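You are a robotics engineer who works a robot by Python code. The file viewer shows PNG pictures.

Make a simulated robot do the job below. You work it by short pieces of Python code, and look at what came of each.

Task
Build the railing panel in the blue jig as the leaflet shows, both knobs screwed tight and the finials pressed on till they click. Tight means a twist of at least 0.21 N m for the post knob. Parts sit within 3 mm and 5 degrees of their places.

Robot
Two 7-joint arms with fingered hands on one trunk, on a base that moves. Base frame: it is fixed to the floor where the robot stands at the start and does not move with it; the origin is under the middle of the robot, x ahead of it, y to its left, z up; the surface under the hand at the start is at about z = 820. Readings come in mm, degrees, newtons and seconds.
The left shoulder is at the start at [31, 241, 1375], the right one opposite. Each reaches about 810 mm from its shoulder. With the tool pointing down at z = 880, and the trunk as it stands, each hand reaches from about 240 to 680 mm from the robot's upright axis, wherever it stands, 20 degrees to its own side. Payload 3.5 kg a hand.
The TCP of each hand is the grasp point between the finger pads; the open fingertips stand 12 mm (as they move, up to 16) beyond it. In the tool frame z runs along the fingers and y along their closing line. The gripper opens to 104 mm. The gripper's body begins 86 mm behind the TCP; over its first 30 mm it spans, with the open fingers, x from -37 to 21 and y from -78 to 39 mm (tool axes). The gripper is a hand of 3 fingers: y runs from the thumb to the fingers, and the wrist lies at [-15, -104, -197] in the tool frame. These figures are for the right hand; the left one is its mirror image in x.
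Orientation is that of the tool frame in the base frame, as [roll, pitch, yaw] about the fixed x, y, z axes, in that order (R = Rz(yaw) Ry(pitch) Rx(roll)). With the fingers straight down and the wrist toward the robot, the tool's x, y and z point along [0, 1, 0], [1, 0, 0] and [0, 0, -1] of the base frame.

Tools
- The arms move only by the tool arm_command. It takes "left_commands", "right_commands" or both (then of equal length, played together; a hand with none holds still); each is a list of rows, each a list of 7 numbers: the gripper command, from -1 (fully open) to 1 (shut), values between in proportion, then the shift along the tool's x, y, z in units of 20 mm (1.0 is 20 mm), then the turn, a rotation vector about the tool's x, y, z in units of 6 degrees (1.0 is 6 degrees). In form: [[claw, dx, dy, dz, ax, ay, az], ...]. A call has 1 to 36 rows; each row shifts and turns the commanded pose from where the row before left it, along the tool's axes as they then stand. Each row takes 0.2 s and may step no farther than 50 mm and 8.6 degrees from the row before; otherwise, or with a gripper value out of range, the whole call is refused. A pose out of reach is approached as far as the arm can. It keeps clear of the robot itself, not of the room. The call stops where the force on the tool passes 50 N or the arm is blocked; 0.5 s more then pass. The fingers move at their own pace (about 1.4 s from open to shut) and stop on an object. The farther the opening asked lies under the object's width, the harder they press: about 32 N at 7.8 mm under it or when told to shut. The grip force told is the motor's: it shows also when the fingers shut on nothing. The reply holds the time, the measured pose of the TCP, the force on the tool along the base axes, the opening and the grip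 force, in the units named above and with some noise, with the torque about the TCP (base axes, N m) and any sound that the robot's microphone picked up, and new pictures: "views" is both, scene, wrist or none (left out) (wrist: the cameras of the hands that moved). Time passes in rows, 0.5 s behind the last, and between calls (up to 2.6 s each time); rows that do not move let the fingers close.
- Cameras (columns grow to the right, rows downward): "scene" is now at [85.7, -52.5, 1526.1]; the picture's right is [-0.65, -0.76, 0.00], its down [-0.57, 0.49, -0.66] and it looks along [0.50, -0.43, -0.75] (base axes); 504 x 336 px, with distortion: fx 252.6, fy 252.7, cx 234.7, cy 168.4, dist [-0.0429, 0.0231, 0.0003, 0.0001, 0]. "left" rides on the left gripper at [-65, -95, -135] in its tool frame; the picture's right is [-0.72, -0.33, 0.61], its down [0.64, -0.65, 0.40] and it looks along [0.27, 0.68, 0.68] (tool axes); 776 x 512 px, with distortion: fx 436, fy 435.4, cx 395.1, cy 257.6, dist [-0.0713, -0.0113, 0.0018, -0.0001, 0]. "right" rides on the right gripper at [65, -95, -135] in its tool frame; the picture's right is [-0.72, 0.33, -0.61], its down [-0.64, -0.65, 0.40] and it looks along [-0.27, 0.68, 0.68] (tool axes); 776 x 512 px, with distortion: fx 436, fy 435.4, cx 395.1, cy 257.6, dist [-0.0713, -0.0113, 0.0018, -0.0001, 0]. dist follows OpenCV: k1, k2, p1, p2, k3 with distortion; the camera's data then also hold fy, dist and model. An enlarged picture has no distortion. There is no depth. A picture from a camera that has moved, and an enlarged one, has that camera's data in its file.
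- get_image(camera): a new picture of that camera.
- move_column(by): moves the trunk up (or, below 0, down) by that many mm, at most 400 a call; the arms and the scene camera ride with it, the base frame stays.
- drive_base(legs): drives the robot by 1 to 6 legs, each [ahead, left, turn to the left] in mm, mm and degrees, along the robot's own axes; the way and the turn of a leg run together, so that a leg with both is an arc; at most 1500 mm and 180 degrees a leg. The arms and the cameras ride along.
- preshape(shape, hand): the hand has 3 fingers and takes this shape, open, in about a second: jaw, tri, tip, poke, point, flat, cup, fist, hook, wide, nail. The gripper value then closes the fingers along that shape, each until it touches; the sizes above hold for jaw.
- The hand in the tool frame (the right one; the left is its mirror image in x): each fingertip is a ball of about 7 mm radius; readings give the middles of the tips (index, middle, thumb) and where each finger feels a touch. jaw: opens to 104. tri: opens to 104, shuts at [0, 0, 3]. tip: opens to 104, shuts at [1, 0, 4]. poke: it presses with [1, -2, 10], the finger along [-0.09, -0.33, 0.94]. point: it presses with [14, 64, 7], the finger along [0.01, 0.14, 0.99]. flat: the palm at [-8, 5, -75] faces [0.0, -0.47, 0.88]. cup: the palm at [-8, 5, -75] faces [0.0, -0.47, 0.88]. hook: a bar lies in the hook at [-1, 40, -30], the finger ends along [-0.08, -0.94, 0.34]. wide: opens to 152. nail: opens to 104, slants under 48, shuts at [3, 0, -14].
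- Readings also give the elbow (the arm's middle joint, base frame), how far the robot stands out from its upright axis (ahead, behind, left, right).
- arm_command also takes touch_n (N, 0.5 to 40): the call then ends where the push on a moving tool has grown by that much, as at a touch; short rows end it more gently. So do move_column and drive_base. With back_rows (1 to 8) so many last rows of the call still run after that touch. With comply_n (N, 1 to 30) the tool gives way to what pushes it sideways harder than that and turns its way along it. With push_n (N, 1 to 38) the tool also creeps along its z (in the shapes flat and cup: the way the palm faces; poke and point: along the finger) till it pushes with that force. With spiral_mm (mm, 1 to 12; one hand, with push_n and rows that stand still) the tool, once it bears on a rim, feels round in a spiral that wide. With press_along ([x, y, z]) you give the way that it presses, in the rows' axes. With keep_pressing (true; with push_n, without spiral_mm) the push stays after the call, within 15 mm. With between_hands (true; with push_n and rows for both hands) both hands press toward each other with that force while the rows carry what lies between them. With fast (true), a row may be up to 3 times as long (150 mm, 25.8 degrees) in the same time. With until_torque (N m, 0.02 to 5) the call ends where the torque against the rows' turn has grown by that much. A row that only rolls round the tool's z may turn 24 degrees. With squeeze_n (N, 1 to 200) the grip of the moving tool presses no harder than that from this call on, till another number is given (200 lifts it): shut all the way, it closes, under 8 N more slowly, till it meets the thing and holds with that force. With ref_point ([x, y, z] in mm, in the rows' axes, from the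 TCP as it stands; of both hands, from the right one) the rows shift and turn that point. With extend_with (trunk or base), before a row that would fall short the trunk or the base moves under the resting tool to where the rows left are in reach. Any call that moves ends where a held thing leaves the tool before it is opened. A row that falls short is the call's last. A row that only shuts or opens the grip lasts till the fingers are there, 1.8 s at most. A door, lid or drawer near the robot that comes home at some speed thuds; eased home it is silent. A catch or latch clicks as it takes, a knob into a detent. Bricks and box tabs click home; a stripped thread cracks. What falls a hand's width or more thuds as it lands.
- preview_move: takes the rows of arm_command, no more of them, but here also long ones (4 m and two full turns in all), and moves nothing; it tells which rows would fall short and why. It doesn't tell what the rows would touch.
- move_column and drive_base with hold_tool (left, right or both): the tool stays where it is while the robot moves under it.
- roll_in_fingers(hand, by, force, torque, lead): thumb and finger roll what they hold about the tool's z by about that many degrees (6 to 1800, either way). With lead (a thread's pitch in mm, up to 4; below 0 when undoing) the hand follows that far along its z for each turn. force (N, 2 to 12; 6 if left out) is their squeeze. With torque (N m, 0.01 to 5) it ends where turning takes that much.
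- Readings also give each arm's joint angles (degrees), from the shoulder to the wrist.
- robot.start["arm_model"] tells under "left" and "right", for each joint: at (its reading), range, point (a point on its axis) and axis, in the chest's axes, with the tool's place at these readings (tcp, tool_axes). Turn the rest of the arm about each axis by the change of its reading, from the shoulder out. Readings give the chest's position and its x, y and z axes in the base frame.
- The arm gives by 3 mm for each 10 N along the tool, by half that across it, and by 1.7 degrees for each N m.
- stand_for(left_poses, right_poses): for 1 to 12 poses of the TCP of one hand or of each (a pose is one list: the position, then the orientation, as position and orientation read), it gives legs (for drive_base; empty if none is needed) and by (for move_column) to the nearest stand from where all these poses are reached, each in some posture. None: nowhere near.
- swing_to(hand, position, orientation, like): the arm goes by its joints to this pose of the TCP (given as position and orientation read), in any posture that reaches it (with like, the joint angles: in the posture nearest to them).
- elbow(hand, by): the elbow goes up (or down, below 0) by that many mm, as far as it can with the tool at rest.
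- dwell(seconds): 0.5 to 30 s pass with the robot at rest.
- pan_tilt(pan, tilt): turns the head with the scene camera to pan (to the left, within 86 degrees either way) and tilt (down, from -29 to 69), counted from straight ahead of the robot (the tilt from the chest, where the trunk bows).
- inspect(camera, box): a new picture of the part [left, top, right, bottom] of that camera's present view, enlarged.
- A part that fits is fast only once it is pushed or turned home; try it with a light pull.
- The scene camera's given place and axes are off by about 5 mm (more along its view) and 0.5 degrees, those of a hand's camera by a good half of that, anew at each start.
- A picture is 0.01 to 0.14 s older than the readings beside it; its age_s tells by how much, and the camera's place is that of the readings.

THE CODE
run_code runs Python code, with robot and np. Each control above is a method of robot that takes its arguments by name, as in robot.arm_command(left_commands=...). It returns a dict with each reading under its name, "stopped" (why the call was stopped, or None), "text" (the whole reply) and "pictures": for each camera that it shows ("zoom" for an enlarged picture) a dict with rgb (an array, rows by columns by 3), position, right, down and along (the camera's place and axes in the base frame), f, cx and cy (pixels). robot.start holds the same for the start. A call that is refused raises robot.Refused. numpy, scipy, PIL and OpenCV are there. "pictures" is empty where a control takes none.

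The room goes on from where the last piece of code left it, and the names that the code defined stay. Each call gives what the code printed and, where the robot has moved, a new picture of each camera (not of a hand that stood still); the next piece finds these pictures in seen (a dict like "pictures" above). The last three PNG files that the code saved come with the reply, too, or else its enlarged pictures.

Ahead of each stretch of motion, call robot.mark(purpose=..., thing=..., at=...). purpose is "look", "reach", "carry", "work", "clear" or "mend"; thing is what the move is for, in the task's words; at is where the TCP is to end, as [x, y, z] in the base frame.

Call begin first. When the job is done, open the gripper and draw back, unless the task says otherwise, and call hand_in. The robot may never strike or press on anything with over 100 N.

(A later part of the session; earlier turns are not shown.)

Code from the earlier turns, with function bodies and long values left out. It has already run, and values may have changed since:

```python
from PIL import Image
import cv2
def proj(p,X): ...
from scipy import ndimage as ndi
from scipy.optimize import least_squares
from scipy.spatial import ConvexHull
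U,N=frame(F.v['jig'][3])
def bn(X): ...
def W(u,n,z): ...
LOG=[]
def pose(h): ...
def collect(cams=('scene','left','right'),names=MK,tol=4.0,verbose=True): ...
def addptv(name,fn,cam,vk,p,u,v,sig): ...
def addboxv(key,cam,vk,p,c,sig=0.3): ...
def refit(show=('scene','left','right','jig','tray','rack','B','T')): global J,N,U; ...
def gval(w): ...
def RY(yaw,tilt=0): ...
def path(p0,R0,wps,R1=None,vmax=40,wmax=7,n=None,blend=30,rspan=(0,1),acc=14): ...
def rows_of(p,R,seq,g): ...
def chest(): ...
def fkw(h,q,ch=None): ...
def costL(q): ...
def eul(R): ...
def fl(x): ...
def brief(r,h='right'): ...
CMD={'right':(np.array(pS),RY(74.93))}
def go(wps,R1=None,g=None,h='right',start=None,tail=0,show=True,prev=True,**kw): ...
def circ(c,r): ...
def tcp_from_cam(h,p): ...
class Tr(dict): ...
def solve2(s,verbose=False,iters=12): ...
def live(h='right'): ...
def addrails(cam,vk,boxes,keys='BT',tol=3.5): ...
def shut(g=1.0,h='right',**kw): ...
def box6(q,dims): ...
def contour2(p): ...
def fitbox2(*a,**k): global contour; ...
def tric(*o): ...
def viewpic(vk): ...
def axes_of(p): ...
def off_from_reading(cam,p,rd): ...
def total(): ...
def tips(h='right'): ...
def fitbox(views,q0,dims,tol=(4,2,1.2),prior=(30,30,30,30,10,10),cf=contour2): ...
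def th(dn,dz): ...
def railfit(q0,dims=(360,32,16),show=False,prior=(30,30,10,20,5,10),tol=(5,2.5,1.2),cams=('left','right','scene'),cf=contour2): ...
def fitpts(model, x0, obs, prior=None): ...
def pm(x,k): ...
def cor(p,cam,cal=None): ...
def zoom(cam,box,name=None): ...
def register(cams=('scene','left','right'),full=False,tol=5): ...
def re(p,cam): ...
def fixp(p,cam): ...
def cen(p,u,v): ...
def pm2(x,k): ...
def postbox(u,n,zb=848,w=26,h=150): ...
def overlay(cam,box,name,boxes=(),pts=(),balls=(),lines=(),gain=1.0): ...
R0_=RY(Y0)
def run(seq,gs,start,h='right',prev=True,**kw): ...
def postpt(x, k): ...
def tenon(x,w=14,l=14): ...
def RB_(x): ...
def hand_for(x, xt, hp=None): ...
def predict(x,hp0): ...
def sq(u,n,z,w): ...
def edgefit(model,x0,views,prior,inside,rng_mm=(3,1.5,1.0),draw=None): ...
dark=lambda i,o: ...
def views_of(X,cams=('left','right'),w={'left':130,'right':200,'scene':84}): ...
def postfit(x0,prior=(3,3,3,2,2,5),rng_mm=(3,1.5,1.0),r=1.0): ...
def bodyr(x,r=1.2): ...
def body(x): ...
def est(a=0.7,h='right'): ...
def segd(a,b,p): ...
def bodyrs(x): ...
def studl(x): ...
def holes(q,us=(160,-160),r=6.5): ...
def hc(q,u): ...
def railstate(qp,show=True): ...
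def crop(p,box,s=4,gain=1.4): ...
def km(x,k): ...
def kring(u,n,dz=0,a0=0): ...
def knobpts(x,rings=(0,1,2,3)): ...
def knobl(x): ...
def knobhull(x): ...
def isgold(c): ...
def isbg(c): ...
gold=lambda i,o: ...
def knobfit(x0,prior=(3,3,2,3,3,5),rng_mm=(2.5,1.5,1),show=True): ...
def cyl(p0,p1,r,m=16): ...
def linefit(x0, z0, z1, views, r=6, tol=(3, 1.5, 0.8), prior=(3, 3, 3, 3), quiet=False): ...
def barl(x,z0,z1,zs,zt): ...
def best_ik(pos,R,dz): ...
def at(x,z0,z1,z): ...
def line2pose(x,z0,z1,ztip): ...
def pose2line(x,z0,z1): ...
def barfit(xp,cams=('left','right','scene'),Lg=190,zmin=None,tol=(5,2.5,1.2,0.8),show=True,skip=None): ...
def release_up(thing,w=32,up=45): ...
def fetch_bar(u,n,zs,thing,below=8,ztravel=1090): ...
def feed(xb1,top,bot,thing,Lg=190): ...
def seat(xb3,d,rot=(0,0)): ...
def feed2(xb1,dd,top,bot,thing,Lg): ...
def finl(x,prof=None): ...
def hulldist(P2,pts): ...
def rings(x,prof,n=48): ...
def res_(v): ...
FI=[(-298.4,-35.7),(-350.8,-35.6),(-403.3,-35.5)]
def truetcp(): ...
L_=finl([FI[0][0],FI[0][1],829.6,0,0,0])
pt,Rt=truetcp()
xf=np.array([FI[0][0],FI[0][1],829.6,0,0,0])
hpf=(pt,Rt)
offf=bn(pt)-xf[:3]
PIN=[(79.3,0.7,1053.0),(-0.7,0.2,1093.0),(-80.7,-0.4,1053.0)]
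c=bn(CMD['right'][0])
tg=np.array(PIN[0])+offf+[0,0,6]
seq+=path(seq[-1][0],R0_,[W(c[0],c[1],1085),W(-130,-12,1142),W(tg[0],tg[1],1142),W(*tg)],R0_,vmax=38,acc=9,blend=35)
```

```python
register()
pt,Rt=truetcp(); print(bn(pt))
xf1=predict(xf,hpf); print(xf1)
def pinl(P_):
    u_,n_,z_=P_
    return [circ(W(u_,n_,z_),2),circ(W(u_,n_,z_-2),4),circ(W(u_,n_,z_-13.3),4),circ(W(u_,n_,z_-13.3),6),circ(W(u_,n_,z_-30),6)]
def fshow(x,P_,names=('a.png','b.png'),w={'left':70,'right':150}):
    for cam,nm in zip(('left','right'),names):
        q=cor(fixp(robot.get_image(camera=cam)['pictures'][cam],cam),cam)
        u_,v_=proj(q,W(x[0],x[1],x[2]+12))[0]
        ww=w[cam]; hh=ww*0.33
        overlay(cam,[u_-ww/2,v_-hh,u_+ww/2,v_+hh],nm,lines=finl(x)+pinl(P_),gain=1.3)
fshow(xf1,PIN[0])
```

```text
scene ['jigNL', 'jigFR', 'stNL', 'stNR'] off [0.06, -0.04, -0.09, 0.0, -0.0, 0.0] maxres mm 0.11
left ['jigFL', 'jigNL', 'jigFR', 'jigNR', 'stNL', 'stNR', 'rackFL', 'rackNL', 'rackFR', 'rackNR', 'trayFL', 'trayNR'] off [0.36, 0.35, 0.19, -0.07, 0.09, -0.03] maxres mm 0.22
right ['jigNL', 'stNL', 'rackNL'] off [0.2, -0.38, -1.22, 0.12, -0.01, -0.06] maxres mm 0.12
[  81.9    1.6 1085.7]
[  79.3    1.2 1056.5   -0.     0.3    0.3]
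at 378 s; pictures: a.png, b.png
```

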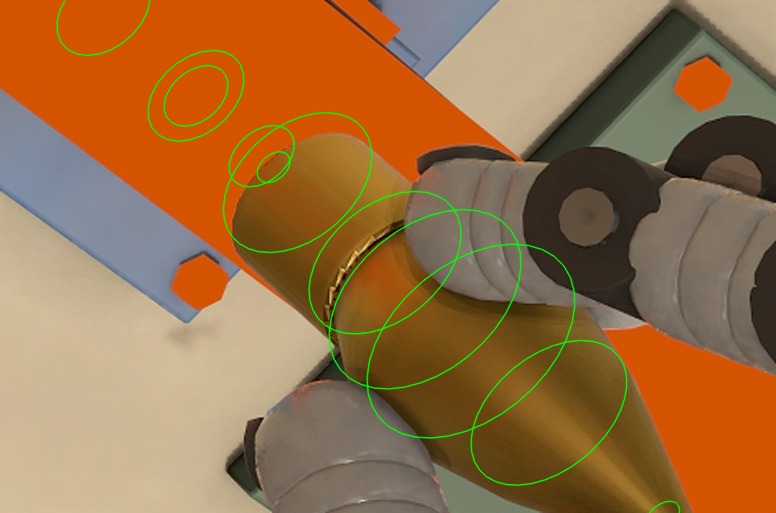

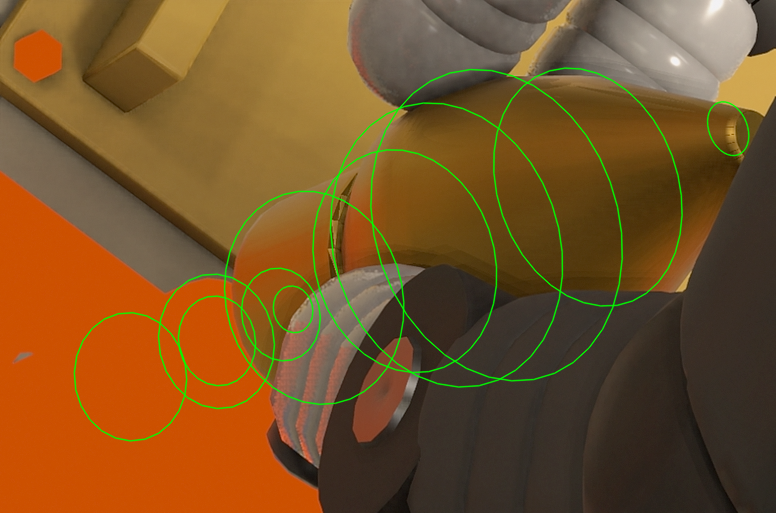

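```python
COL=[(0,9.05),(14,9.05)]; BULB=[(14,7.5),(20.2,11.3),(27.1,12.1),(38.4,8.9),(54,1.9)]
def fviews(x,cams=('left','right'),w={'left':96,'right':170,'scene':60}):
    out=[]
    for cam in cams:
        q=cor(fixp(robot.get_image(camera=cam)['pictures'][cam],cam),cam)
        u_,v_=proj(q,W(x[0],x[1],x[2]+25))[0]; ww=w[cam]; hh=ww*0.33
        z=zoom(cam,[u_-ww/2,v_-hh,u_+ww/2,v_+hh]); out.append((cam,cor(z,cam),z['rgb']))
    return out
def sild(q,x,pts):
    return np.minimum(hulldist(proj(q,rings(x,COL)),pts),hulldist(proj(q,rings(x,BULB)),pts))
def finfit(x0,vw,prior=(3,3,3,4,4),rngs=(2.5,1.5,0.8),names=('a.png','b.png','c.png'),P_=None):
    x=np.array(x0,float)
    for rg in rngs:
        E=[]
        for cam,q,im in vw:
            I=cv2.GaussianBlur(im,(0,0),1.2).astype(float); H_,W_=im.shape[:2]
            hsv=cv2.cvtColor(cv2.GaussianBlur(im,(0,0),1.2),cv2.COLOR_RGB2HSV).astype(float)
            c=W(*x[:3]); sc=q['f']/np.dot(c-np.array(q['position']),q['along'])
            pts=[]
            for prof in (COL,BULB):
                P2=proj(q,rings(x,prof)); h=ConvexHull(P2); V=P2[h.vertices]; V=np.r_[V,V[:1]]
                d=np.r_[0,np.cumsum(np.linalg.norm(np.diff(V,axis=0),axis=1))]
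                for s in np.arange(0,d[-1],sc*1.2):
                    i=np.searchsorted(d,s,side='right')-1; t=(V[i+1]-V[i])/(d[i+1]-d[i]); m=V[i]+t*(s-d[i]); nr=np.array([t[1],-t[0]])
                    if sild(q,x,m[None])[0]<-0.5: continue
                    k=np.arange(-rg*sc-6,rg*sc+6); S=m+k[:,None]*nr
                    if S.min()<2 or S[:,0].max()>W_-3 or S[:,1].max()>H_-3: continue
                    pr=np.stack([ndi.map_coordinates(I[...,j],[S[:,1],S[:,0]],order=1) for j in range(3)],1)
                    hs=np.stack([ndi.map_coordinates(hsv[...,j],[S[:,1],S[:,0]],order=0) for j in range(3)],1)
                    g=np.linalg.norm(pr[4:]-pr[:-4],axis=1); ok=np.zeros(len(g),bool)
                    for j in range(3,len(g)-3):
                        a=hs[j+2-5]; b=hs[j+2+5]
                        ok[j]=(12<=a[0]<=28 and a[1]>110) and not ((b[1]<70 and b[2]<175) or (b[2]<60 and b[1]<110))
                    g=g*ok
                    if g.max()<14: continue
                    j=g.argmax()
                    if j<=3 or j>=len(g)-4: continue
                    pts.append(S[j+2])
            E.append((q,np.array(pts).reshape(-1,2),sc))
        def f(v):
            xx=np.r_[v,0]
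            return np.r_[np.concatenate([sild(q,xx,p_)/sc/0.15 for q,p_,sc in E if len(p_)]),(v-np.array(x0[:5]))/np.array(prior)]
        s=least_squares(f,x[:5],loss='cauchy',diff_step=None,x_scale=1.0,jac='3-point'); x=np.r_[s.x,0]
    sd=np.sqrt(np.diag(np.linalg.inv(s.jac.T@s.jac)))
    print('finial',np.round(x[:5],2),'sd',np.round(sd,2),'n',[len(e[1]) for e in E],'inl',np.mean(np.abs(s.fun)<2).round(2))
    for (cam,q,im),e,nm in zip(vw,E,names):
        I=np.clip(im*1.3,0,255).astype(np.uint8).copy()
        for prof in (COL,BULB):
            P2=proj(q,rings(x,prof)); V=P2[ConvexHull(P2).vertices]
            cv2.polylines(I,[np.int32(V*16)],True,(0,255,0),1,cv2.LINE_AA,4)
        cv2.polylines(I,[np.int32(proj(q,rings(x,[(54,1.9)]))*16)],True,(0,255,0),1,cv2.LINE_AA,4)
        if P_ is not None:
            for l in pinl(P_): cv2.polylines(I,[np.int32(proj(q,np.array(l))*16)],True,(0,255,255),1,cv2.LINE_AA,4)
        for p_ in e[1]: cv2.circle(I,(int(p_[0]),int(p_[1])),2,(0,80,255),-1)
        Image.fromarray(I).save(nm)
    return x
vw=fviews(xf1)
xf2=finfit([78,1.2,1057.5,0,0,0],vw,P_=PIN[0])
```

```text
finial [  79.4    0.1 1058.6    0.7    1.8] sd [0.1 0.1 0.1 0.1 0.2] n [80, 42] inl 0.81
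at 378 s; pictures: a.png, b.png
```

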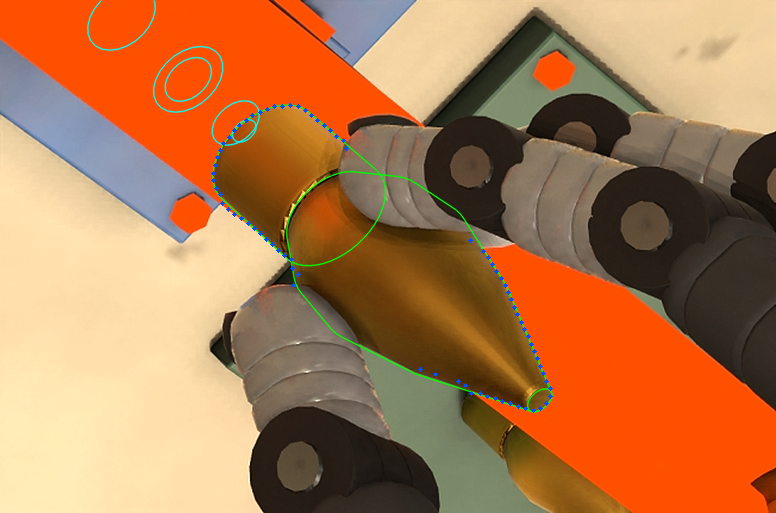

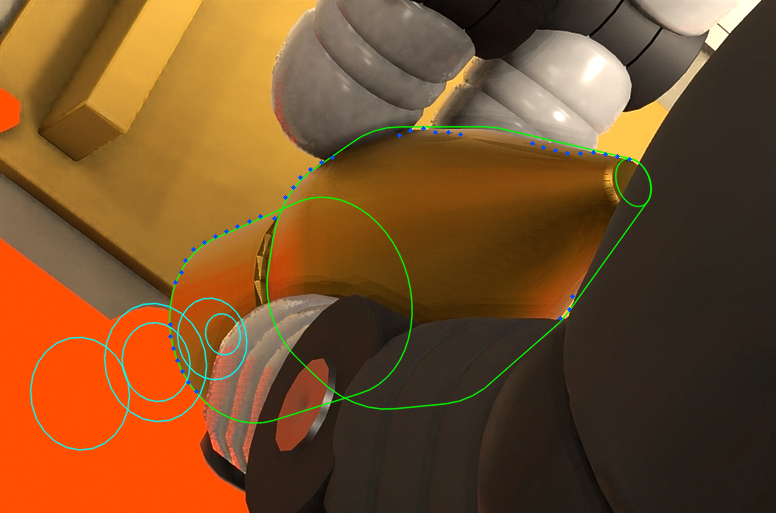

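```python
def rel_seq(x,hp,targets):
    # hand poses for part targets, expressed as steps from the present commanded pose
    pc,Rc=CMD['right']; out=[]
    for xt in targets:
        p,R=hand_for(np.array(x,float),np.array(xt,float),hp)
        out.append((pc+(p-hp[0]), R@hp[1].T@Rc))
    return out
hp=(pt,Rt)
P_=PIN[0]
robot.mark(purpose='carry',thing='finial',at=fl(W(81.5,2,1067)))
seq=rel_seq(xf2,hp,[[P_[0],P_[1],z_,0,0,0] for z_ in (1056,1053,1050,1047,1044,1041.5,1039.5)])
print([np.round(bn(s[0]),1) for s in seq], bn(CMD['right'][0]))
r=run(seq,[1.0]*len(seq),CMD['right'],touch_n=4)
register(); vw=fviews(predict(xf2,hp)); xf3=finfit(predict(xf2,hp),vw,P_=P_)
```

```text
[array([  82.2,    1.6, 1084.3]), array([  82.2,    1.6, 1081.3]), array([  82.2,    1.6, 1078.3]), array([  82.2,    1.6, 1075.3]), array([  82.2,    1.6, 1072.3]), array([  82.2,    1.6, 1069.8]), array([  82.2,    1.6, 1067.8])] [  81.4    1.3 1087. ]
rows 7 goal [  82.2    1.6 1067.8]
t 379.9 stopped None | bench [  82.8    1.8 1067.4] rot(u,n,z) [-0.8 -1.9  0.2] F [-0.5, -0.5, 0.9] T [-0.01, 0.03, 0.0] w 16.2 gf 9.3 
   tips [[8.6, 9.4, 3.9], [-9.0, 15.3, 3.0], [0.1, -16.8, 3.3]] q [64.7, 10.0, -104.7, 95.7, 26.8, -89.8, 111.6]
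   >> right_touch: [[4.1, 7.3, 3.0], [-8.1, 10.8, 3.6], [-0.6, -11.1, 1.2]]
   >> right joints allow a turn about the tool's z of: [100.0, -90.0]
scene ['jigNL', 'jigFR', 'stNR'] off [0.02, -0.06, -0.02, 0.0, 0.0, -0.0] maxres mm 0.08
left ['jigFL', 'jigNL', 'jigFR', 'stNL', 'stNR', 'rackFL', 'rackNL', 'rackFR', 'rackNR', 'trayNR'] off [0.37, 0.37, 0.2, -0.07, 0.09, -0.03] maxres mm 0.19
right ['jigFL', 'stNL', 'rackNL'] off [-0.13, 0.28, -0.06, -0.02, -0.04, 0.02] maxres mm 0.13
finial [  79.2    0.7 1040.3   -0.8   -0.1] sd [0.1 0.  0.1 0.1 0.2] n [74, 42] inl 0.69
at 380 s; pictures: scene, right, a.png, b.png
```

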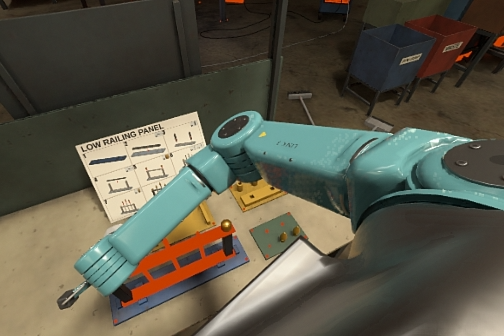

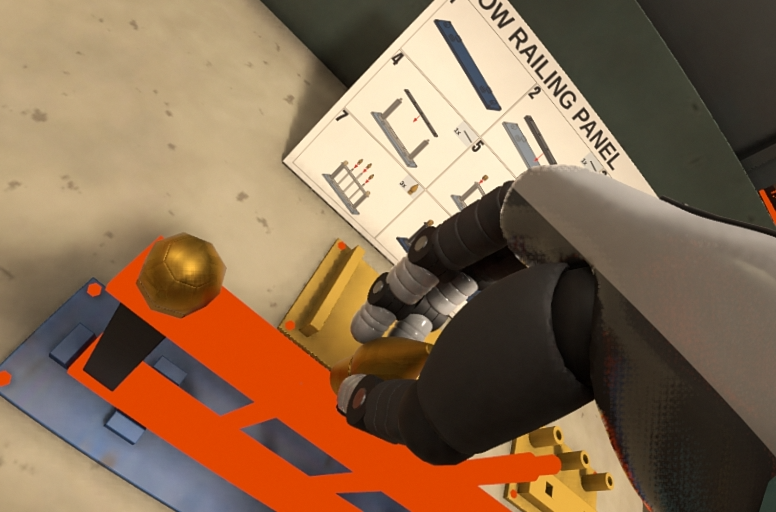

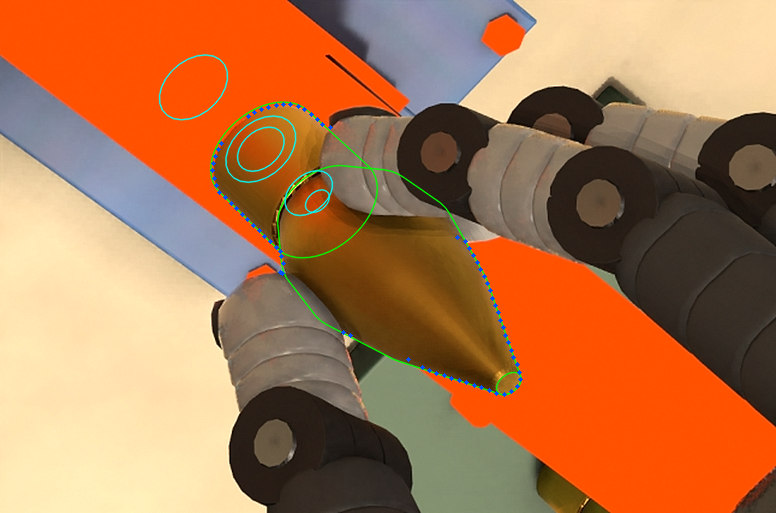

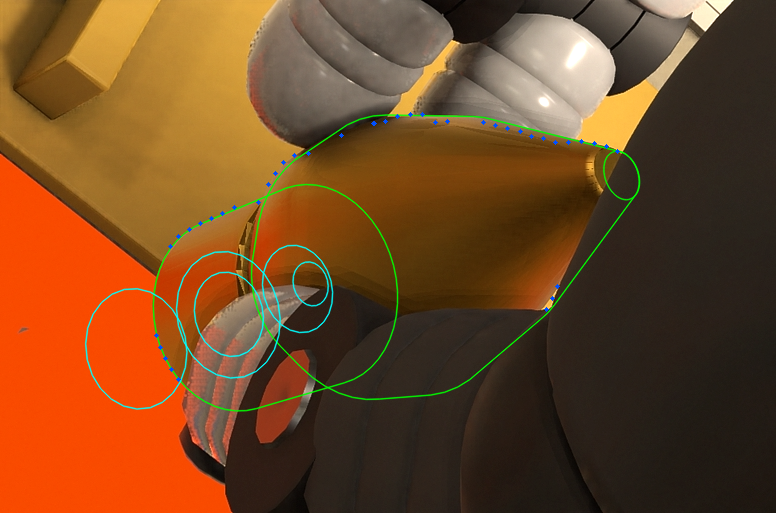

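```python
robot.mark(purpose='work',thing='finial',at=fl(pose('right')[0]-np.array([0,0,3])))
pc,Rc=CMD['right']
seq=[(pc-np.array([0,0,d_]),Rc) for d_ in (0,1,2.5,4,5.5,7,8.5)]
r=run(seq,[1.0]*len(seq),CMD['right'],prev=False,touch_n=14,squeeze_n=20)
print(r['text'] if r else '')
register(); vw=fviews(xf3); xf4=finfit(xf3-np.array([0,0,1,0,0,0]),vw,P_=P_)
```

```text
rows 7 goal [  82.2    1.6 1059.3]
t 381.5 stopped None | bench [  83.7    1.8 1064.8] rot(u,n,z) [-0.9 -1.7  0.1] F [0.0, 0.1, 11.6] T [-0.02, 0.01, -0.02] w 15.3 gf 19.9 
   tips [[8.9, 9.3, 3.2], [-7.6, 15.0, 3.2], [0.8, -14.6, 2.1]] q [64.3, 9.9, -104.7, 95.1, 26.2, -89.4, 111.6]
   >> right_touch: [[4.9, 7.0, 3.1], [-6.3, 11.2, 2.4], [-0.1, -11.0, 2.4]]
   >> right joints allow a turn about the tool's z of: [100.0, -90.0]
   >> heard: snap
time_s: 381.5
left_position: [518.8, 244.3, 1247.0]
left_orientation: [-108.0, 9.7, 159.6]
left_force: [1.1, -0.3, -0.1]
left_torque: [0.03, 0.02, -0.02]
left_width: 103.8
left_gripper_force: 0.1
left_shape: jaw
left_fingertips: [[-6.2, 57.1, 3.6], [11.1, 59.1, 3.2], [0.1, -59.0, 1.5]]
left_joint angles: [60.6, 51.9, -52.4, 62.0, -75.8, 94.2, -107.7]
left_elbow: [255.4, 393.0, 1399.6]
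right_position: [455.4, -85.4, 1064.8]
right_orientation: [179.1, 1.7, 75.3]
right_force: [0.0, 0.1, 11.6]
right_torque: [-0.02, 0.01, -0.02]
right_width: 15.3
right_gripper_force: 19.9
right_shape: tri
right_fingertips: [[8.9, 9.3, 3.2], [-7.6, 15.0, 3.2], [0.8, -14.6, 2.1]]
right_touch: [[4.9, 7.0, 3.1], [-6.3, 11.2, 2.4], [-0.1, -11.0, 2.4]]
right_joint angles: [64.3, 9.9, -104.7, 95.1, 26.2, -89.4, 111.6]
right_elbow: [340.4, -335.9, 1348.0]
right joints allow a turn about the tool's z of: [100.0, -90.0]
trunk travel left (down, up): [-580.0, 175.0]
robot x, y, heading: [47.6, -69.3, 0.0]
stands out: [567.0, 240.0, 542.0, 324.0]
chest position: [48.6, -68.7, 1486.3]
chest axes: [[1.0, 0.001, -0.007], [-0.001, 1.0, 0.0], [0.007, 0.0, 1.0]]
head pan, tilt: [-40.8, 48.9]
heard: snap
scene ['jigNL', 'jigFR', 'stNR'] off [0.01, -0.03, 0.04, 0.0, 0.0, 0.0] maxres mm 0.07
left ['jigFL', 'jigNL', 'jigFR', 'stNL', 'stNR', 'rackFL', 'rackNL', 'rackFR', 'rackNR', 'trayNR'] off [-0.15, -0.08, -0.37, -0.18, 0.02, 0.01] maxres mm 0.21
right ['jigFL', 'stNL', 'rackNL'] off [0.37, 0.01, 0.22, 0.05, 0.02, -0.05] maxres mm 0.1
finial [  79.     1.1 1038.9    0.1   -0.9] sd [0.1 0.  0.1 0.1 0.2] n [77, 37] inl 0.81
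at 382 s; pictures: scene, a.png, b.png
```

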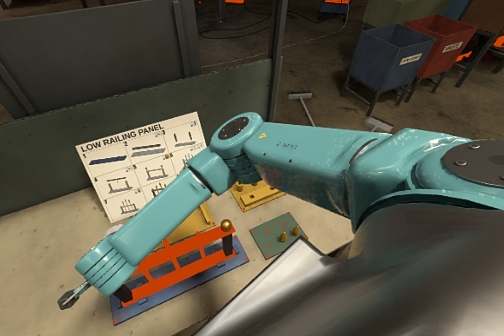

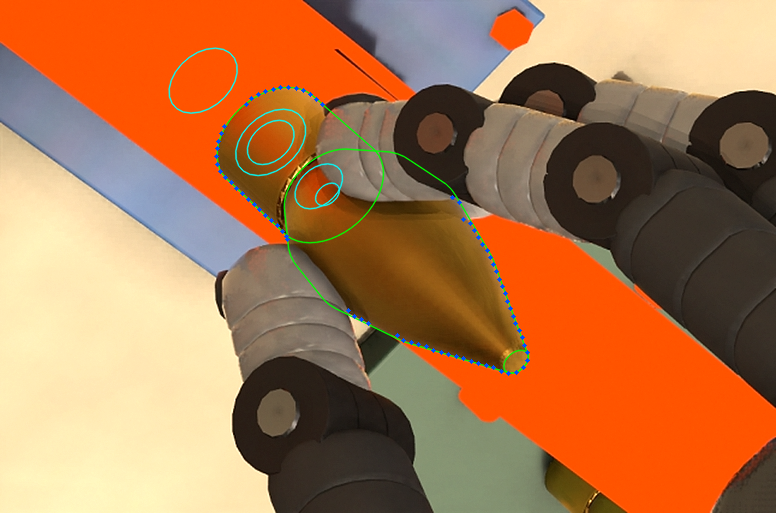

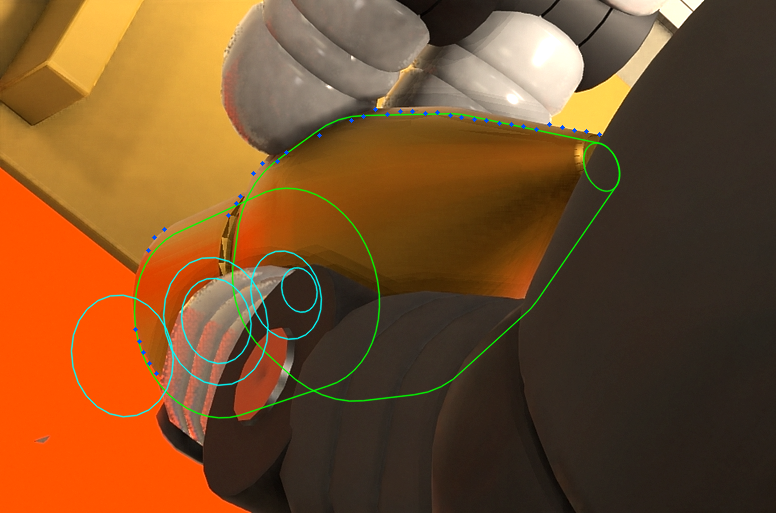

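```python
print(type(LOG),len(LOG))
for e in LOG:
    t=e if isinstance(e,str) else (e.get('text','') if isinstance(e,dict) else str(e))
    if 'heard' in t:
        print([l for l in t.split('\n') if l.startswith(('time_s','heard','right_position','right_force'))])
print(list(r.keys()))
print(type(LOG[-1]), str(LOG[-1])[:300])
```

```text
<class 'list'> 102
['time_s: 381.5', 'right_position: [455.4, -85.4, 1064.8]', 'right_force: [0.0, 0.1, 11.6]', 'heard: snap']
['stopped', 'text', 'time_s', 'left_position', 'left_orientation', 'left_force', 'left_torque', 'left_width', 'left_gripper_force', 'left_shape', 'left_fingertips', 'left_joint angles', 'left_elbow', 'right_position', 'right_orientation', 'right_force', 'right_torque', 'right_width', 'right_gripper_force', 'right_shape', 'right_fingertips', 'right_touch', 'right_joint angles', 'right_elbow', "right joints allow a turn about the tool's z of", 'trunk travel left (down, up)', 'robot x, y, heading', 'stands out', 'chest position', 'chest axes', 'head pan, tilt', 'heard', 'pictures']
<class 'dict'> {'stopped': None, 'text': "time_s: 381.5\nleft_position: [518.8, 244.3, 1247.0]\nleft_orientation: [-108.0, 9.7, 159.6]\nleft_force: [1.1, -0.3, -0.1]\nleft_torque: [0.03, 0.02, -0.02]\nleft_width: 103.8\nleft_gripper_force: 0.1\nleft_shape: jaw\nleft_fingertips: [[-6.2, 57.1, 3.6], [11.1, 59.1, 3.2
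at 382 s; pictures: none, as the robot has not moved
```

```python
robot.mark(purpose='work',thing='finial',at=fl(pose('right')[0]+np.array([0,0,3.5])))
pc,Rc=CMD['right']
seq=[(pc+np.array([0,0,d_]),Rc) for d_ in (4,7,9,9,9,9)]
r=run(seq,[1.0]*len(seq),CMD['right'],prev=False)
register(); vw=fviews(xf4); xf5=finfit(xf4+np.array([0,0,2,0,0,0]),vw,P_=P_)
# earlier force readings while a bar hung free
for e in LOG[-30:]:
    print(e['time_s'],np.round(bn(np.array(e['right_position'])),0),e['right_force'],e.get('right_mean force'),e['right_width'])
```

```text
rows 6 goal [  82.2    1.6 1068.3]
t 382.8 stopped None | bench [  81.2    2.5 1066.7] rot(u,n,z) [-0.7 -1.9  0.1] F [-0.6, -0.6, -3.3] T [0.02, -0.02, 0.01] w 14.7 gf 19.9 
   tips [[8.4, 10.7, 2.9], [-7.6, 15.0, 3.2], [0.8, -14.6, 2.1]] q [64.5, 10.2, -104.3, 95.8, 26.6, -90.0, 111.3]
   >> right_mean force: [-0.14, 0.13, -2.6]
   >> right_touch: [[5.2, 6.9, 3.1], [-6.8, 12.3, 3.5], [-0.3, -11.4, 2.1]]
   >> right joints allow a turn about the tool's z of: [100.0, -90.0]
scene ['jigNL', 'jigFR', 'stNR'] off [0.01, -0.02, 0.04, 0.0, 0.0, -0.0] maxres mm 0.06
left ['jigFL', 'jigNL', 'jigFR', 'stNL', 'stNR', 'rackFL', 'rackNL', 'rackFR', 'rackNR', 'trayNR'] off [0.26, -0.63, -0.17, -0.09, 0.09, 0.04] maxres mm 0.21
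right ['jigFL', 'stNL', 'rackNL'] off [-0.12, -0.51, -1.07, 0.01, -0.01, 0.04] maxres mm 0.11
finial [  77.7    1.1 1040.6    0.1   -0.2] sd [0.1 0.  0.1 0.1 0.2] n [75, 34] inl 0.8
304.6 [-315.  220. 1093.] [-0.7, 0.5, -2.9] None 3.8
309.7 [  81.    2. 1216.] [-1.0, -1.2, -1.8] [0.06, 0.36, -2.27] 4.6
312.2 [  79.    7. 1195.] [-0.7, 0.4, -1.7] None 4.8
314.9 [  80.    1. 1061.] [-0.2, -0.5, -1.3] [-0.22, -0.02, -2.24] 4.8
317.5 [  79.    1. 1035.] [1.2, -0.7, -1.9] None 3.4
319.7 [  79.    2. 1039.] [0.7, 0.6, -0.3] None 31.7
323.9 [-381.  223. 1032.] [0.1, 0.8, 0.0] None 31.7
325.8 [-381.  223. 1032.] [-0.1, 1.1, 0.5] [-0.14, -0.08, 0.21] 4.8
327.3 [-380.  223. 1094.] [-0.3, 0.4, -2.0] None 3.8
332.2 [ -78.   -1. 1220.] [-0.3, -0.1, -1.8] [-0.06, 0.07, -2.1] 3.7
334.0 [ -80.   -1. 1199.] [0.1, -0.5, -1.1] None 4.1
336.9 [ -81.    0. 1060.] [-0.5, 0.4, -2.6] [-0.4, -0.01, -1.69] 5.4
339.4 [ -81.   -1. 1036.] [-0.6, -0.7, 1.9] None 4.2
342.2 [ -81.   -2. 1038.] [0.3, -1.1, -0.5] None 32.1
346.2 [-446.  223. 1059.] [-0.3, 0.1, -0.2] None 32.1
347.8 [-446.  222. 1059.] [0.1, 0.2, -0.1] [0.09, 0.09, 0.19] 4.8
349.4 [-445.  223. 1120.] [0.5, 0.1, -1.7] None 4.7
354.9 [   2.    1. 1248.] [0.2, 0.0, -1.7] [-0.33, 0.08, -2.14] 5.1
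356.9 [   5.    1. 1237.] [-1.1, -0.5, -1.6] None 5.7
358.7 [   5.   -0. 1224.] [0.3, 1.0, -1.4] None 5.7
361.5 [   0.    1. 1088.] [0.3, 1.0, -1.0] [-0.06, -0.53, -2.2] 4.9
364.3 [  -0.    1. 1063.] [-0.3, 0.0, -1.2] None 5.0
366.4 [  -1.    1. 1067.] [-0.4, -0.4, -0.2] None 31.8
369.9 [-296.  -37.  900.] [0.1, 0.5, 0.2] None 40.6
371.1 [-296.  -35.  858.] [-0.1, 0.0, 0.4] None 34.5
372.5 [-296.  -35.  858.] [0.4, -0.2, 0.0] [0.24, 0.03, 0.1] 17.9
377.9 [  81.    2. 1084.] [0.2, -0.2, -0.5] None 15.7
379.9 [  83.    2. 1067.] [-0.5, -0.5, 0.9] None 16.2
381.5 [  84.    2. 1065.] [0.0, 0.1, 11.6] None 15.3
382.8 [  81.    3. 1067.] [-0.6, -0.6, -3.3] [-0.14, 0.13, -2.6] 14.7
at 383 s; pictures: scene, a.png, b.png
```

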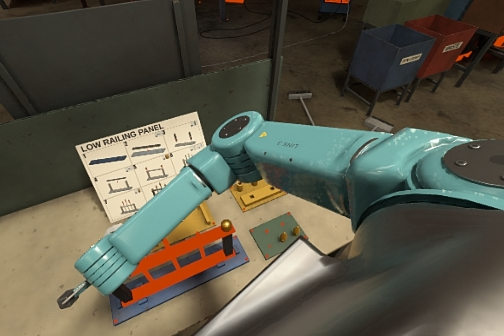

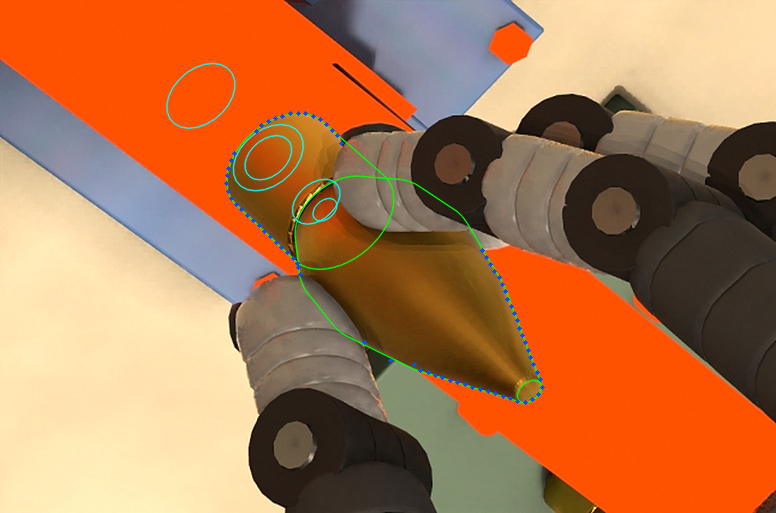

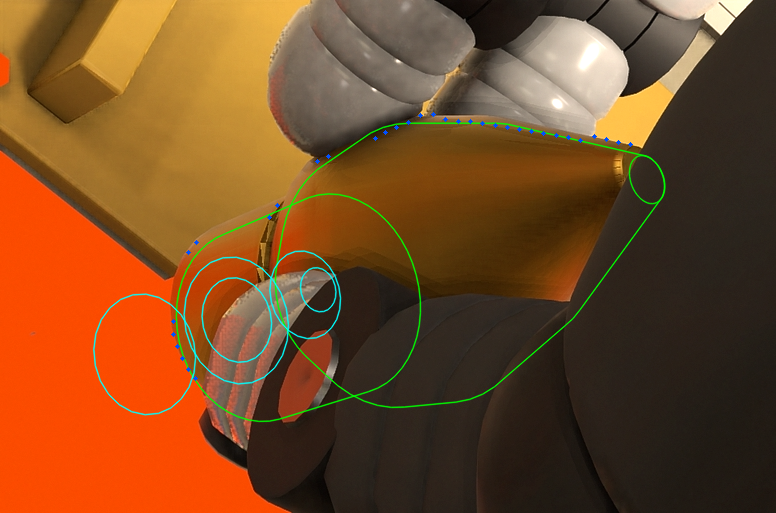

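```python
def leave_and_fetch(k,down,zsafe,thing='finial'):
    pc,Rc=CMD['right']; c=bn(pc)
    robot.mark(purpose='clear',thing=thing,at=fl(W(c[0],c[1],zsafe)))
    p1=pc-np.array([0,0,down])
    seq=[(p1,Rc),(p1,Rc),(p1,Rc),(p1+np.array([0,0,1.0]),Rc),(p1+np.array([0,0,5.0]),Rc)]
    r=run(seq,[1.0,gval(38),gval(38),gval(38),gval(38)],CMD['right'],prev=False,squeeze_n=9)
    if r['right_width']<32: raise RuntimeError('not open')
    if k is None: return r
    u_,n_=FI[k]; tg=np.array([u_+0.5-1.4,n_+0.9,859.6])
    robot.mark(purpose='reach',thing='finial',at=fl(W(u_+0.5,n_+0.8,858.8)))
    return go([W(c[0],c[1],zsafe),W(-150,-20,zsafe),W(tg[0],tg[1],1020),W(*tg)],R0_,g=gval(38),start=CMD['right'],vmax=42,acc=9,blend=30,tail=1)
r=leave_and_fetch(1,2.6,1126)
register(); pt,Rt=truetcp(); print(bn(pt))
vw=fviews([FI[1][0],FI[1][1],829.6],cams=('right','left'),w={'left':50,'right':170})
xf=finfit([FI[1][0],FI[1][1],829.6,0,0,0],vw,prior=(1,1,0.2,0.3,0.3))
```

```text
rows 5 goal [  82.2    1.6 1070.7]
t 385.1 stopped None | bench [  83.1    2.7 1070.4] rot(u,n,z) [-0.7 -1.9  0.1] F [0.1, 0.0, 0.0] T [0.0, -0.01, -0.01] w 37.9 gf 0.1 
   tips [[8.1, 25.6, 4.3], [-8.0, 25.2, 3.9], [-0.5, -26.9, 3.2]] q [65.7, 10.2, -105.0, 96.5, 27.7, -90.1, 112.1]
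   >> right joints allow a turn about the tool's z of: [100.0, -90.0]
rows 22 goal [-351.7  -34.7  859.6]
t 389.6 stopped None | bench [-351.2  -33.5  859.9] rot(u,n,z) [ 0.1 -0.3 -0.1] F [0.4, 0.3, -0.4] T [0.01, 0.0, 0.01] w 37.9 gf 0.1 
   tips [[8.1, 25.6, 4.3], [-8.0, 25.2, 3.9], [-0.5, -26.9, 3.2]] q [35.6, 57.1, -117.2, 79.6, -33.1, -40.0, 147.6]
   >> right joints allow a turn about the tool's z of: [170.0, -30.0]
scene ['jigNL', 'jigFR', 'stNL', 'stNR'] off [0.03, -0.04, -0.06, 0.01, -0.0, 0.0] maxres mm 0.08
left ['jigFL', 'jigNL', 'jigFR', 'jigNR', 'stNL', 'stNR', 'rackFL', 'rackNL', 'rackFR', 'rackNR', 'trayFL', 'trayNL', 'trayFR', 'trayNR'] off [0.21, -0.63, -0.12, -0.09, 0.09, 0.04] maxres mm 0.24
right ['jigFR', 'jigNR', 'rackNL', 'trayFL', 'trayNL'] off [0.31, 1.55, 0.34, -0.05, 0.01, 0.0] maxres mm 0.08
[-352.6  -34.2  859.2]
finial [-350.7  -35.1  828.7   -1.    -0.1] sd [0.1 0.1 0.1 0.2 0.2] n [41, 42] inl 0.74
at 390 s; pictures: scene, right, a.png, b.png
```

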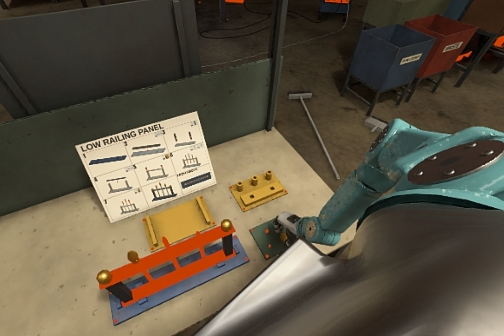

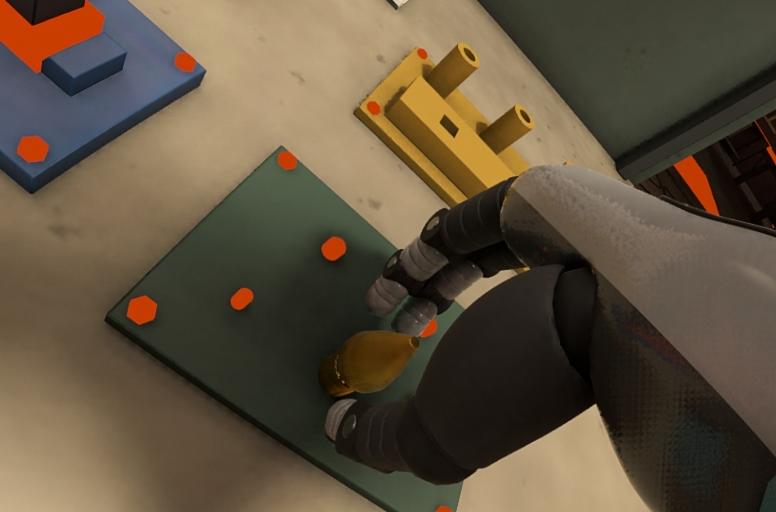

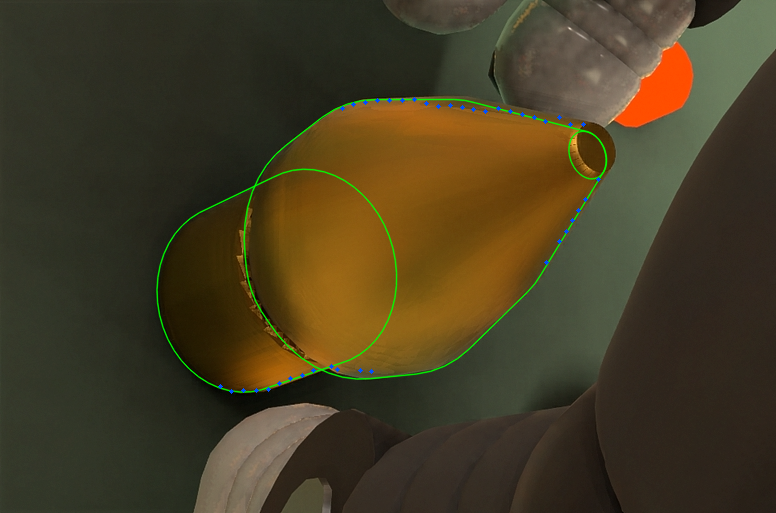

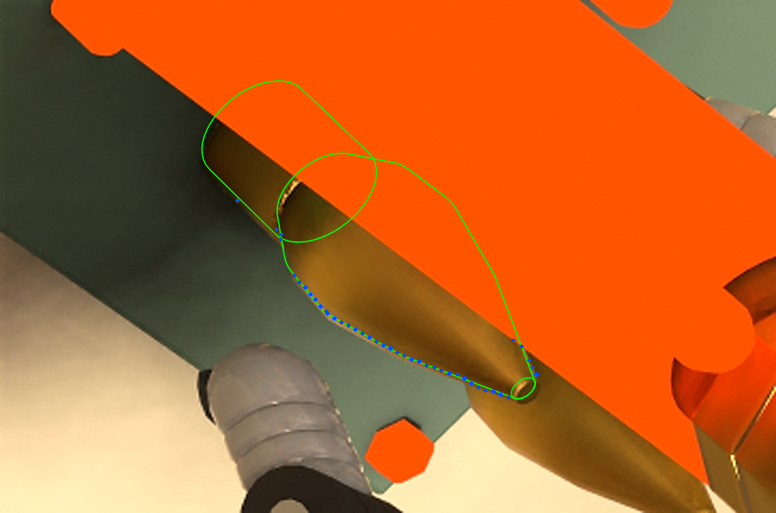

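```python
def grip_and_carry(k,P_,du,dn,zc):
    pc,Rc=CMD['right']; p1=pc+du*U+dn*N
    run([(p1,Rc),(p1,Rc)],[gval(31),gval(29)],CMD['right'],prev=False)
    r=shut(1.0,squeeze_n=9); r=LOG[-1]
    t=[x for x in r.get('right_touch',[]) if x]
    if len(t)<3 or not 13<r['right_width']<24: raise RuntimeError('check grip')
    register(cams=('right',)); pt,Rt=truetcp()
    xf=np.array([FI[k][0],FI[k][1],829.6,0,0,0]); hpf=(pt,Rt); off=bn(pt)-xf[:3]; print('tcp - foot',off)
    c=bn(CMD['right'][0]); tg=np.array(P_)+off+[0,0,6]
    robot.mark(purpose='carry',thing='finial',at=fl(W(tg[0],tg[1],tg[2]-20)))
    seq=[(CMD['right'][0]+np.array([0,0,d_]),CMD['right'][1]) for d_ in (4,11,22)]
    seq+=path(seq[-1][0],R0_,[W(c[0],c[1],zc-70),W(-190,-14,zc),W(tg[0],tg[1],zc),W(*tg)],R0_,vmax=38,acc=9,blend=30)
    run(seq+[seq[-1]],[1.0]*(len(seq)+1),CMD['right'])
    return xf,hpf
FI[1]=(-350.8,-35.3)
xf,hpf=grip_and_carry(1,PIN[1],1.2,-0.2,1160)
register(); pt,Rt=truetcp(); print(bn(pt)); xf1=predict(xf,hpf); print(xf1)
vw=fviews(xf1); xf2=finfit(xf1+np.array([0,0,1.5,0,0,0]),vw,P_=PIN[1])
```

```text
rows 2 goal [-350.5  -34.9  859.6]
t 391.0 stopped None | bench [-350.1  -35.6  859.6] rot(u,n,z) [ 0.1 -0.3 -0.1] F [-0.3, 0.8, 0.4] T [0.0, 0.0, -0.01] w 30.4 gf 0.1 
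   tips [[9.7, 22.0, 4.3], [-8.2, 20.6, 3.0], [0.0, -22.0, 3.7]] q [35.6, 57.1, -117.2, 79.9, -32.8, -40.3, 147.2]
   >> right joints allow a turn about the tool's z of: [170.0, -30.0]
t 392.1 stopped None | bench [-350.1  -35.8  859.7] rot(u,n,z) [ 0.1 -0.3 -0.1] F [-0.3, -0.2, 1.3] T [0.03, 0.01, 0.04] w 18.3 gf 6.3 
   tips [[8.4, 14.5, 3.3], [-9.0, 15.2, 3.0], [0.3, -16.8, 3.4]] q [35.6, 57.1, -117.2, 79.9, -32.8, -40.3, 147.2]
   >> right_mean force: [0.14, 0.06, 0.33]
   >> right_touch: [[5.3, 9.7, 5.2], [-5.8, 11.4, 5.4], [-0.8, -12.3, 4.3]]
   >> right joints allow a turn about the tool's z of: [170.0, -30.0]
right ['jigFR', 'jigNR', 'rackNL', 'trayFL', 'trayNL'] off [0.79, 0.09, 0.86, 0.02, 0.01, -0.03] maxres mm 0.16
tcp - foot [-0.1  0.3 30. ]
rows 24 goal [  -0.8    0.5 1129. ]
t 397.2 stopped None | bench [  -0.4    0.4 1128.1] rot(u,n,z) [-0.   0.1 -0.1] F [0.0, -0.2, -2.3] T [-0.02, -0.01, 0.01] w 15.3 gf 8.8 
   tips [[7.4, 13.9, 4.7], [-8.7, 13.9, 4.1], [0.3, -16.8, 3.4]] q [64.8, 29.4, -96.4, 119.7, 25.7, -96.6, 107.3]
   >> right_touch: [[5.3, 9.4, 4.7], [-7.6, 10.1, 5.4], [-1.0, -11.0, 5.4]]
   >> right joints allow a turn about the tool's z of: [70.0, -80.0]
scene ['jigNL', 'jigFR', 'stNR'] off [0.02, -0.05, -0.03, -0.0, 0.0, -0.0] maxres mm 0.1
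left ['jigFL', 'jigNL', 'jigFR', 'jigNR', 'stNL', 'stNR', 'rackFL', 'rackNL', 'rackFR', 'rackNR', 'trayFL', 'trayNL', 'trayFR', 'trayNR'] off [0.24, -0.69, -0.16, -0.1, 0.09, 0.04] maxres mm 0.23
right ['stNL', 'rackNL'] off [0.34, -0.11, 0.33, 0.04, 0.04, -0.02] maxres mm 0.04
[  -0.7    1.  1128.2]
[  -0.1    0.2 1098.1   -0.1    0.4   -0. ]
finial [  -0.9    0.2 1097.9   -0.4   -1.6] sd [0.1 0.  0.1 0.1 0.1] n [106, 62] inl 0.86
at 397 s; pictures: scene, right, a.png, b.png
```

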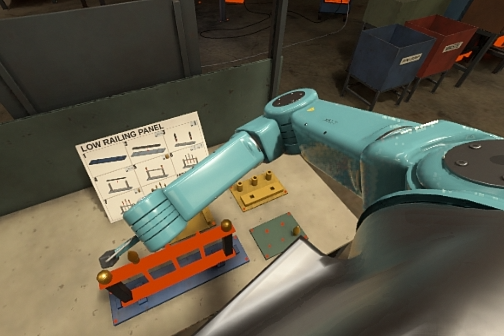

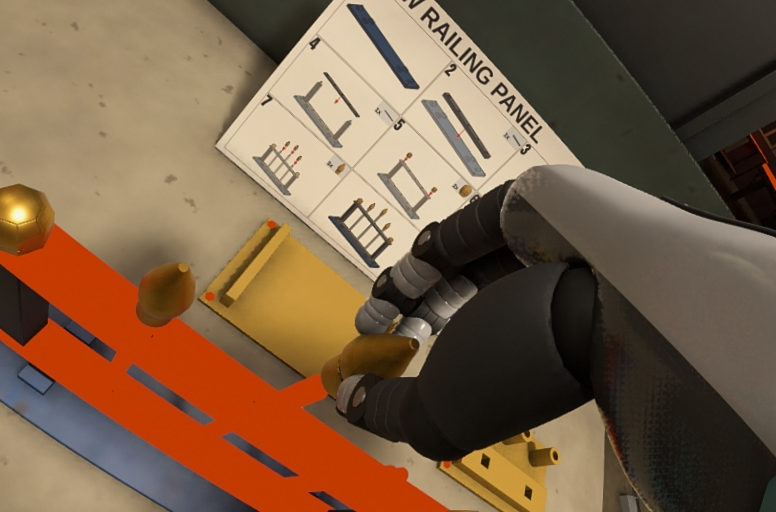

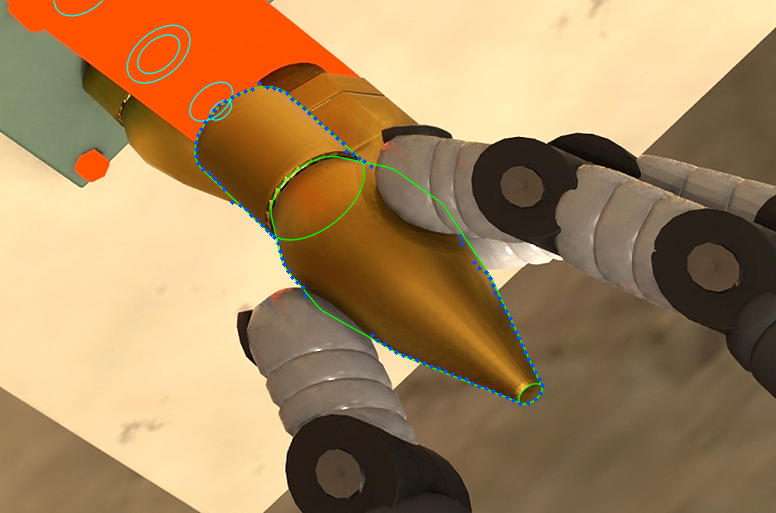

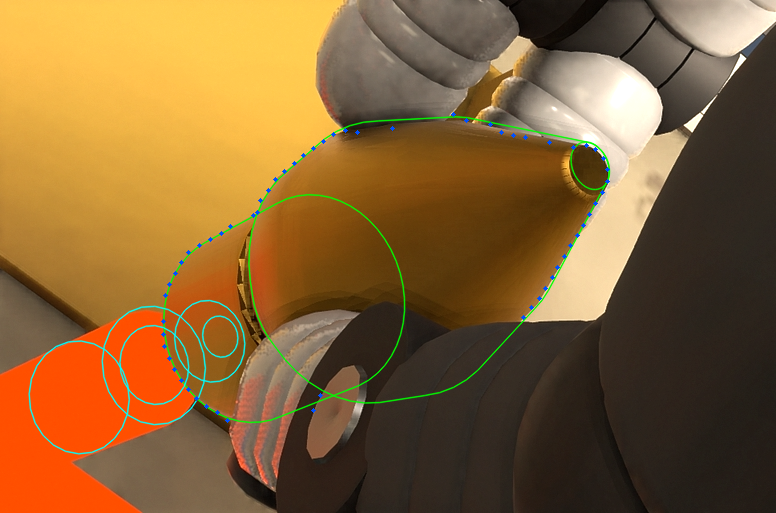

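```python
def put_press(x,hp,P_):
    zs=P_[2]-13.3
    robot.mark(purpose='carry',thing='finial',at=fl(hp[0]+np.array([0,0,zs+0.6-x[2]])))
    seq=rel_seq(x,hp,[[P_[0],P_[1],z_,0,0,0] for z_ in np.r_[P_[2]+np.array([2.5,-0.5,-3.5,-6.5,-9.5]),zs+1.2,zs+0.2]])
    r=run(seq,[1.0]*len(seq),CMD['right'],touch_n=4); r=LOG[-1]
    if r['stopped']: raise RuntimeError('stopped early')
    pt_,Rt_=pose('right'); z_=bn(pt_)[2]-(bn(hp[0])[2]-x[2]); print('foot z about',z_)
    if z_>zs+2.5: raise RuntimeError('not down')
    robot.mark(purpose='work',thing='finial',at=fl(pt_-np.array([0,0,2.5])))
    pc,Rc=CMD['right']
    seq=[(pc-np.array([0,0,d_]),Rc) for d_ in (0.5,2,3.5,5,6.5,8,9)]
    run(seq,[1.0]*len(seq),CMD['right'],prev=False,touch_n=16,squeeze_n=20); r=LOG[-1]
    return r
def pull(d=9):
    robot.mark(purpose='work',thing='finial',at=fl(pose('right')[0]+np.array([0,0,3])))
    pc,Rc=CMD['right']
    seq=[(pc+np.array([0,0,d_]),Rc) for d_ in (d*0.45,d*0.8,d,d,d,d)]
    run(seq,[1.0]*len(seq),CMD['right'],prev=False); return LOG[-1]
hp=(pt,Rt)
r=put_press(xf2,hp,PIN[1])
register(); x_=np.array([PIN[1][0],PIN[1][1],1079.3,0,0,0]); vw=fviews(x_); xf4=finfit(x_,vw,P_=PIN[1])
print(r.get('heard'), r['stopped'])
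```

```text
rows 7 goal [  -1.5    0.7 1111. ]
t 399.0 stopped None | bench [  -1.7    1.  1111.5] rot(u,n,z) [ 0.4  1.5 -0.2] F [0.0, -0.3, 0.8] T [0.05, 0.03, 0.03] w 15.3 gf 9.0 
   tips [[7.4, 13.9, 4.7], [-8.7, 13.9, 4.1], [0.3, -16.8, 3.4]] q [63.6, 30.1, -98.1, 118.3, 23.8, -93.0, 108.6]
   >> right_touch: [[5.4, 10.1, 5.4], [-6.6, 10.0, 4.8], [-1.4, -10.7, 6.4]]
   >> right joints allow a turn about the tool's z of: [70.0, -80.0]
foot z about 1081.14922950137
rows 7 goal [  -1.5    0.7 1102. ]
t 400.6 stopped None | bench [   0.1    2.  1109.3] rot(u,n,z) [-0.2  1.7 -0.1] F [-0.8, -1.0, 15.4] T [-0.03, -0.04, -0.01] w 13.9 gf 19.9 
   tips [[8.5, 12.9, 3.5], [-10.5, 14.5, 4.4], [1.2, -16.6, 3.3]] q [63.2, 29.9, -98.2, 117.9, 22.9, -92.7, 108.7]
   >> right_touch: [[5.7, 9.1, 4.1], [-6.8, 10.1, 7.4], [-0.2, -11.4, 3.9]]
   >> right joints allow a turn about the tool's z of: [80.0, -80.0]
   >> heard: snap
scene ['jigNL', 'jigFR', 'stNR'] off [0.02, -0.07, -0.04, 0.0, -0.0, -0.01] maxres mm 0.1
left ['jigFL', 'jigNL', 'jigFR', 'jigNR', 'stNL', 'stNR', 'rackFL', 'rackNL', 'rackFR', 'rackNR', 'trayFL', 'trayNL', 'trayFR', 'trayNR'] off [0.82, -1.22, 0.04, -0.04, 0.01, 0.05] maxres mm 0.22
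right ['stNL', 'rackNL'] off [-0.03, 0.12, 0.04, 0.0, -0.01, -0.04] maxres mm 0.06
finial [   0.3    0.7 1080.     0.1   -1. ] sd [0.1 0.1 0.1 0.1 0.1] n [96, 59] inl 0.84
snap None
at 401 s; pictures: scene, right, a.png, b.png
```

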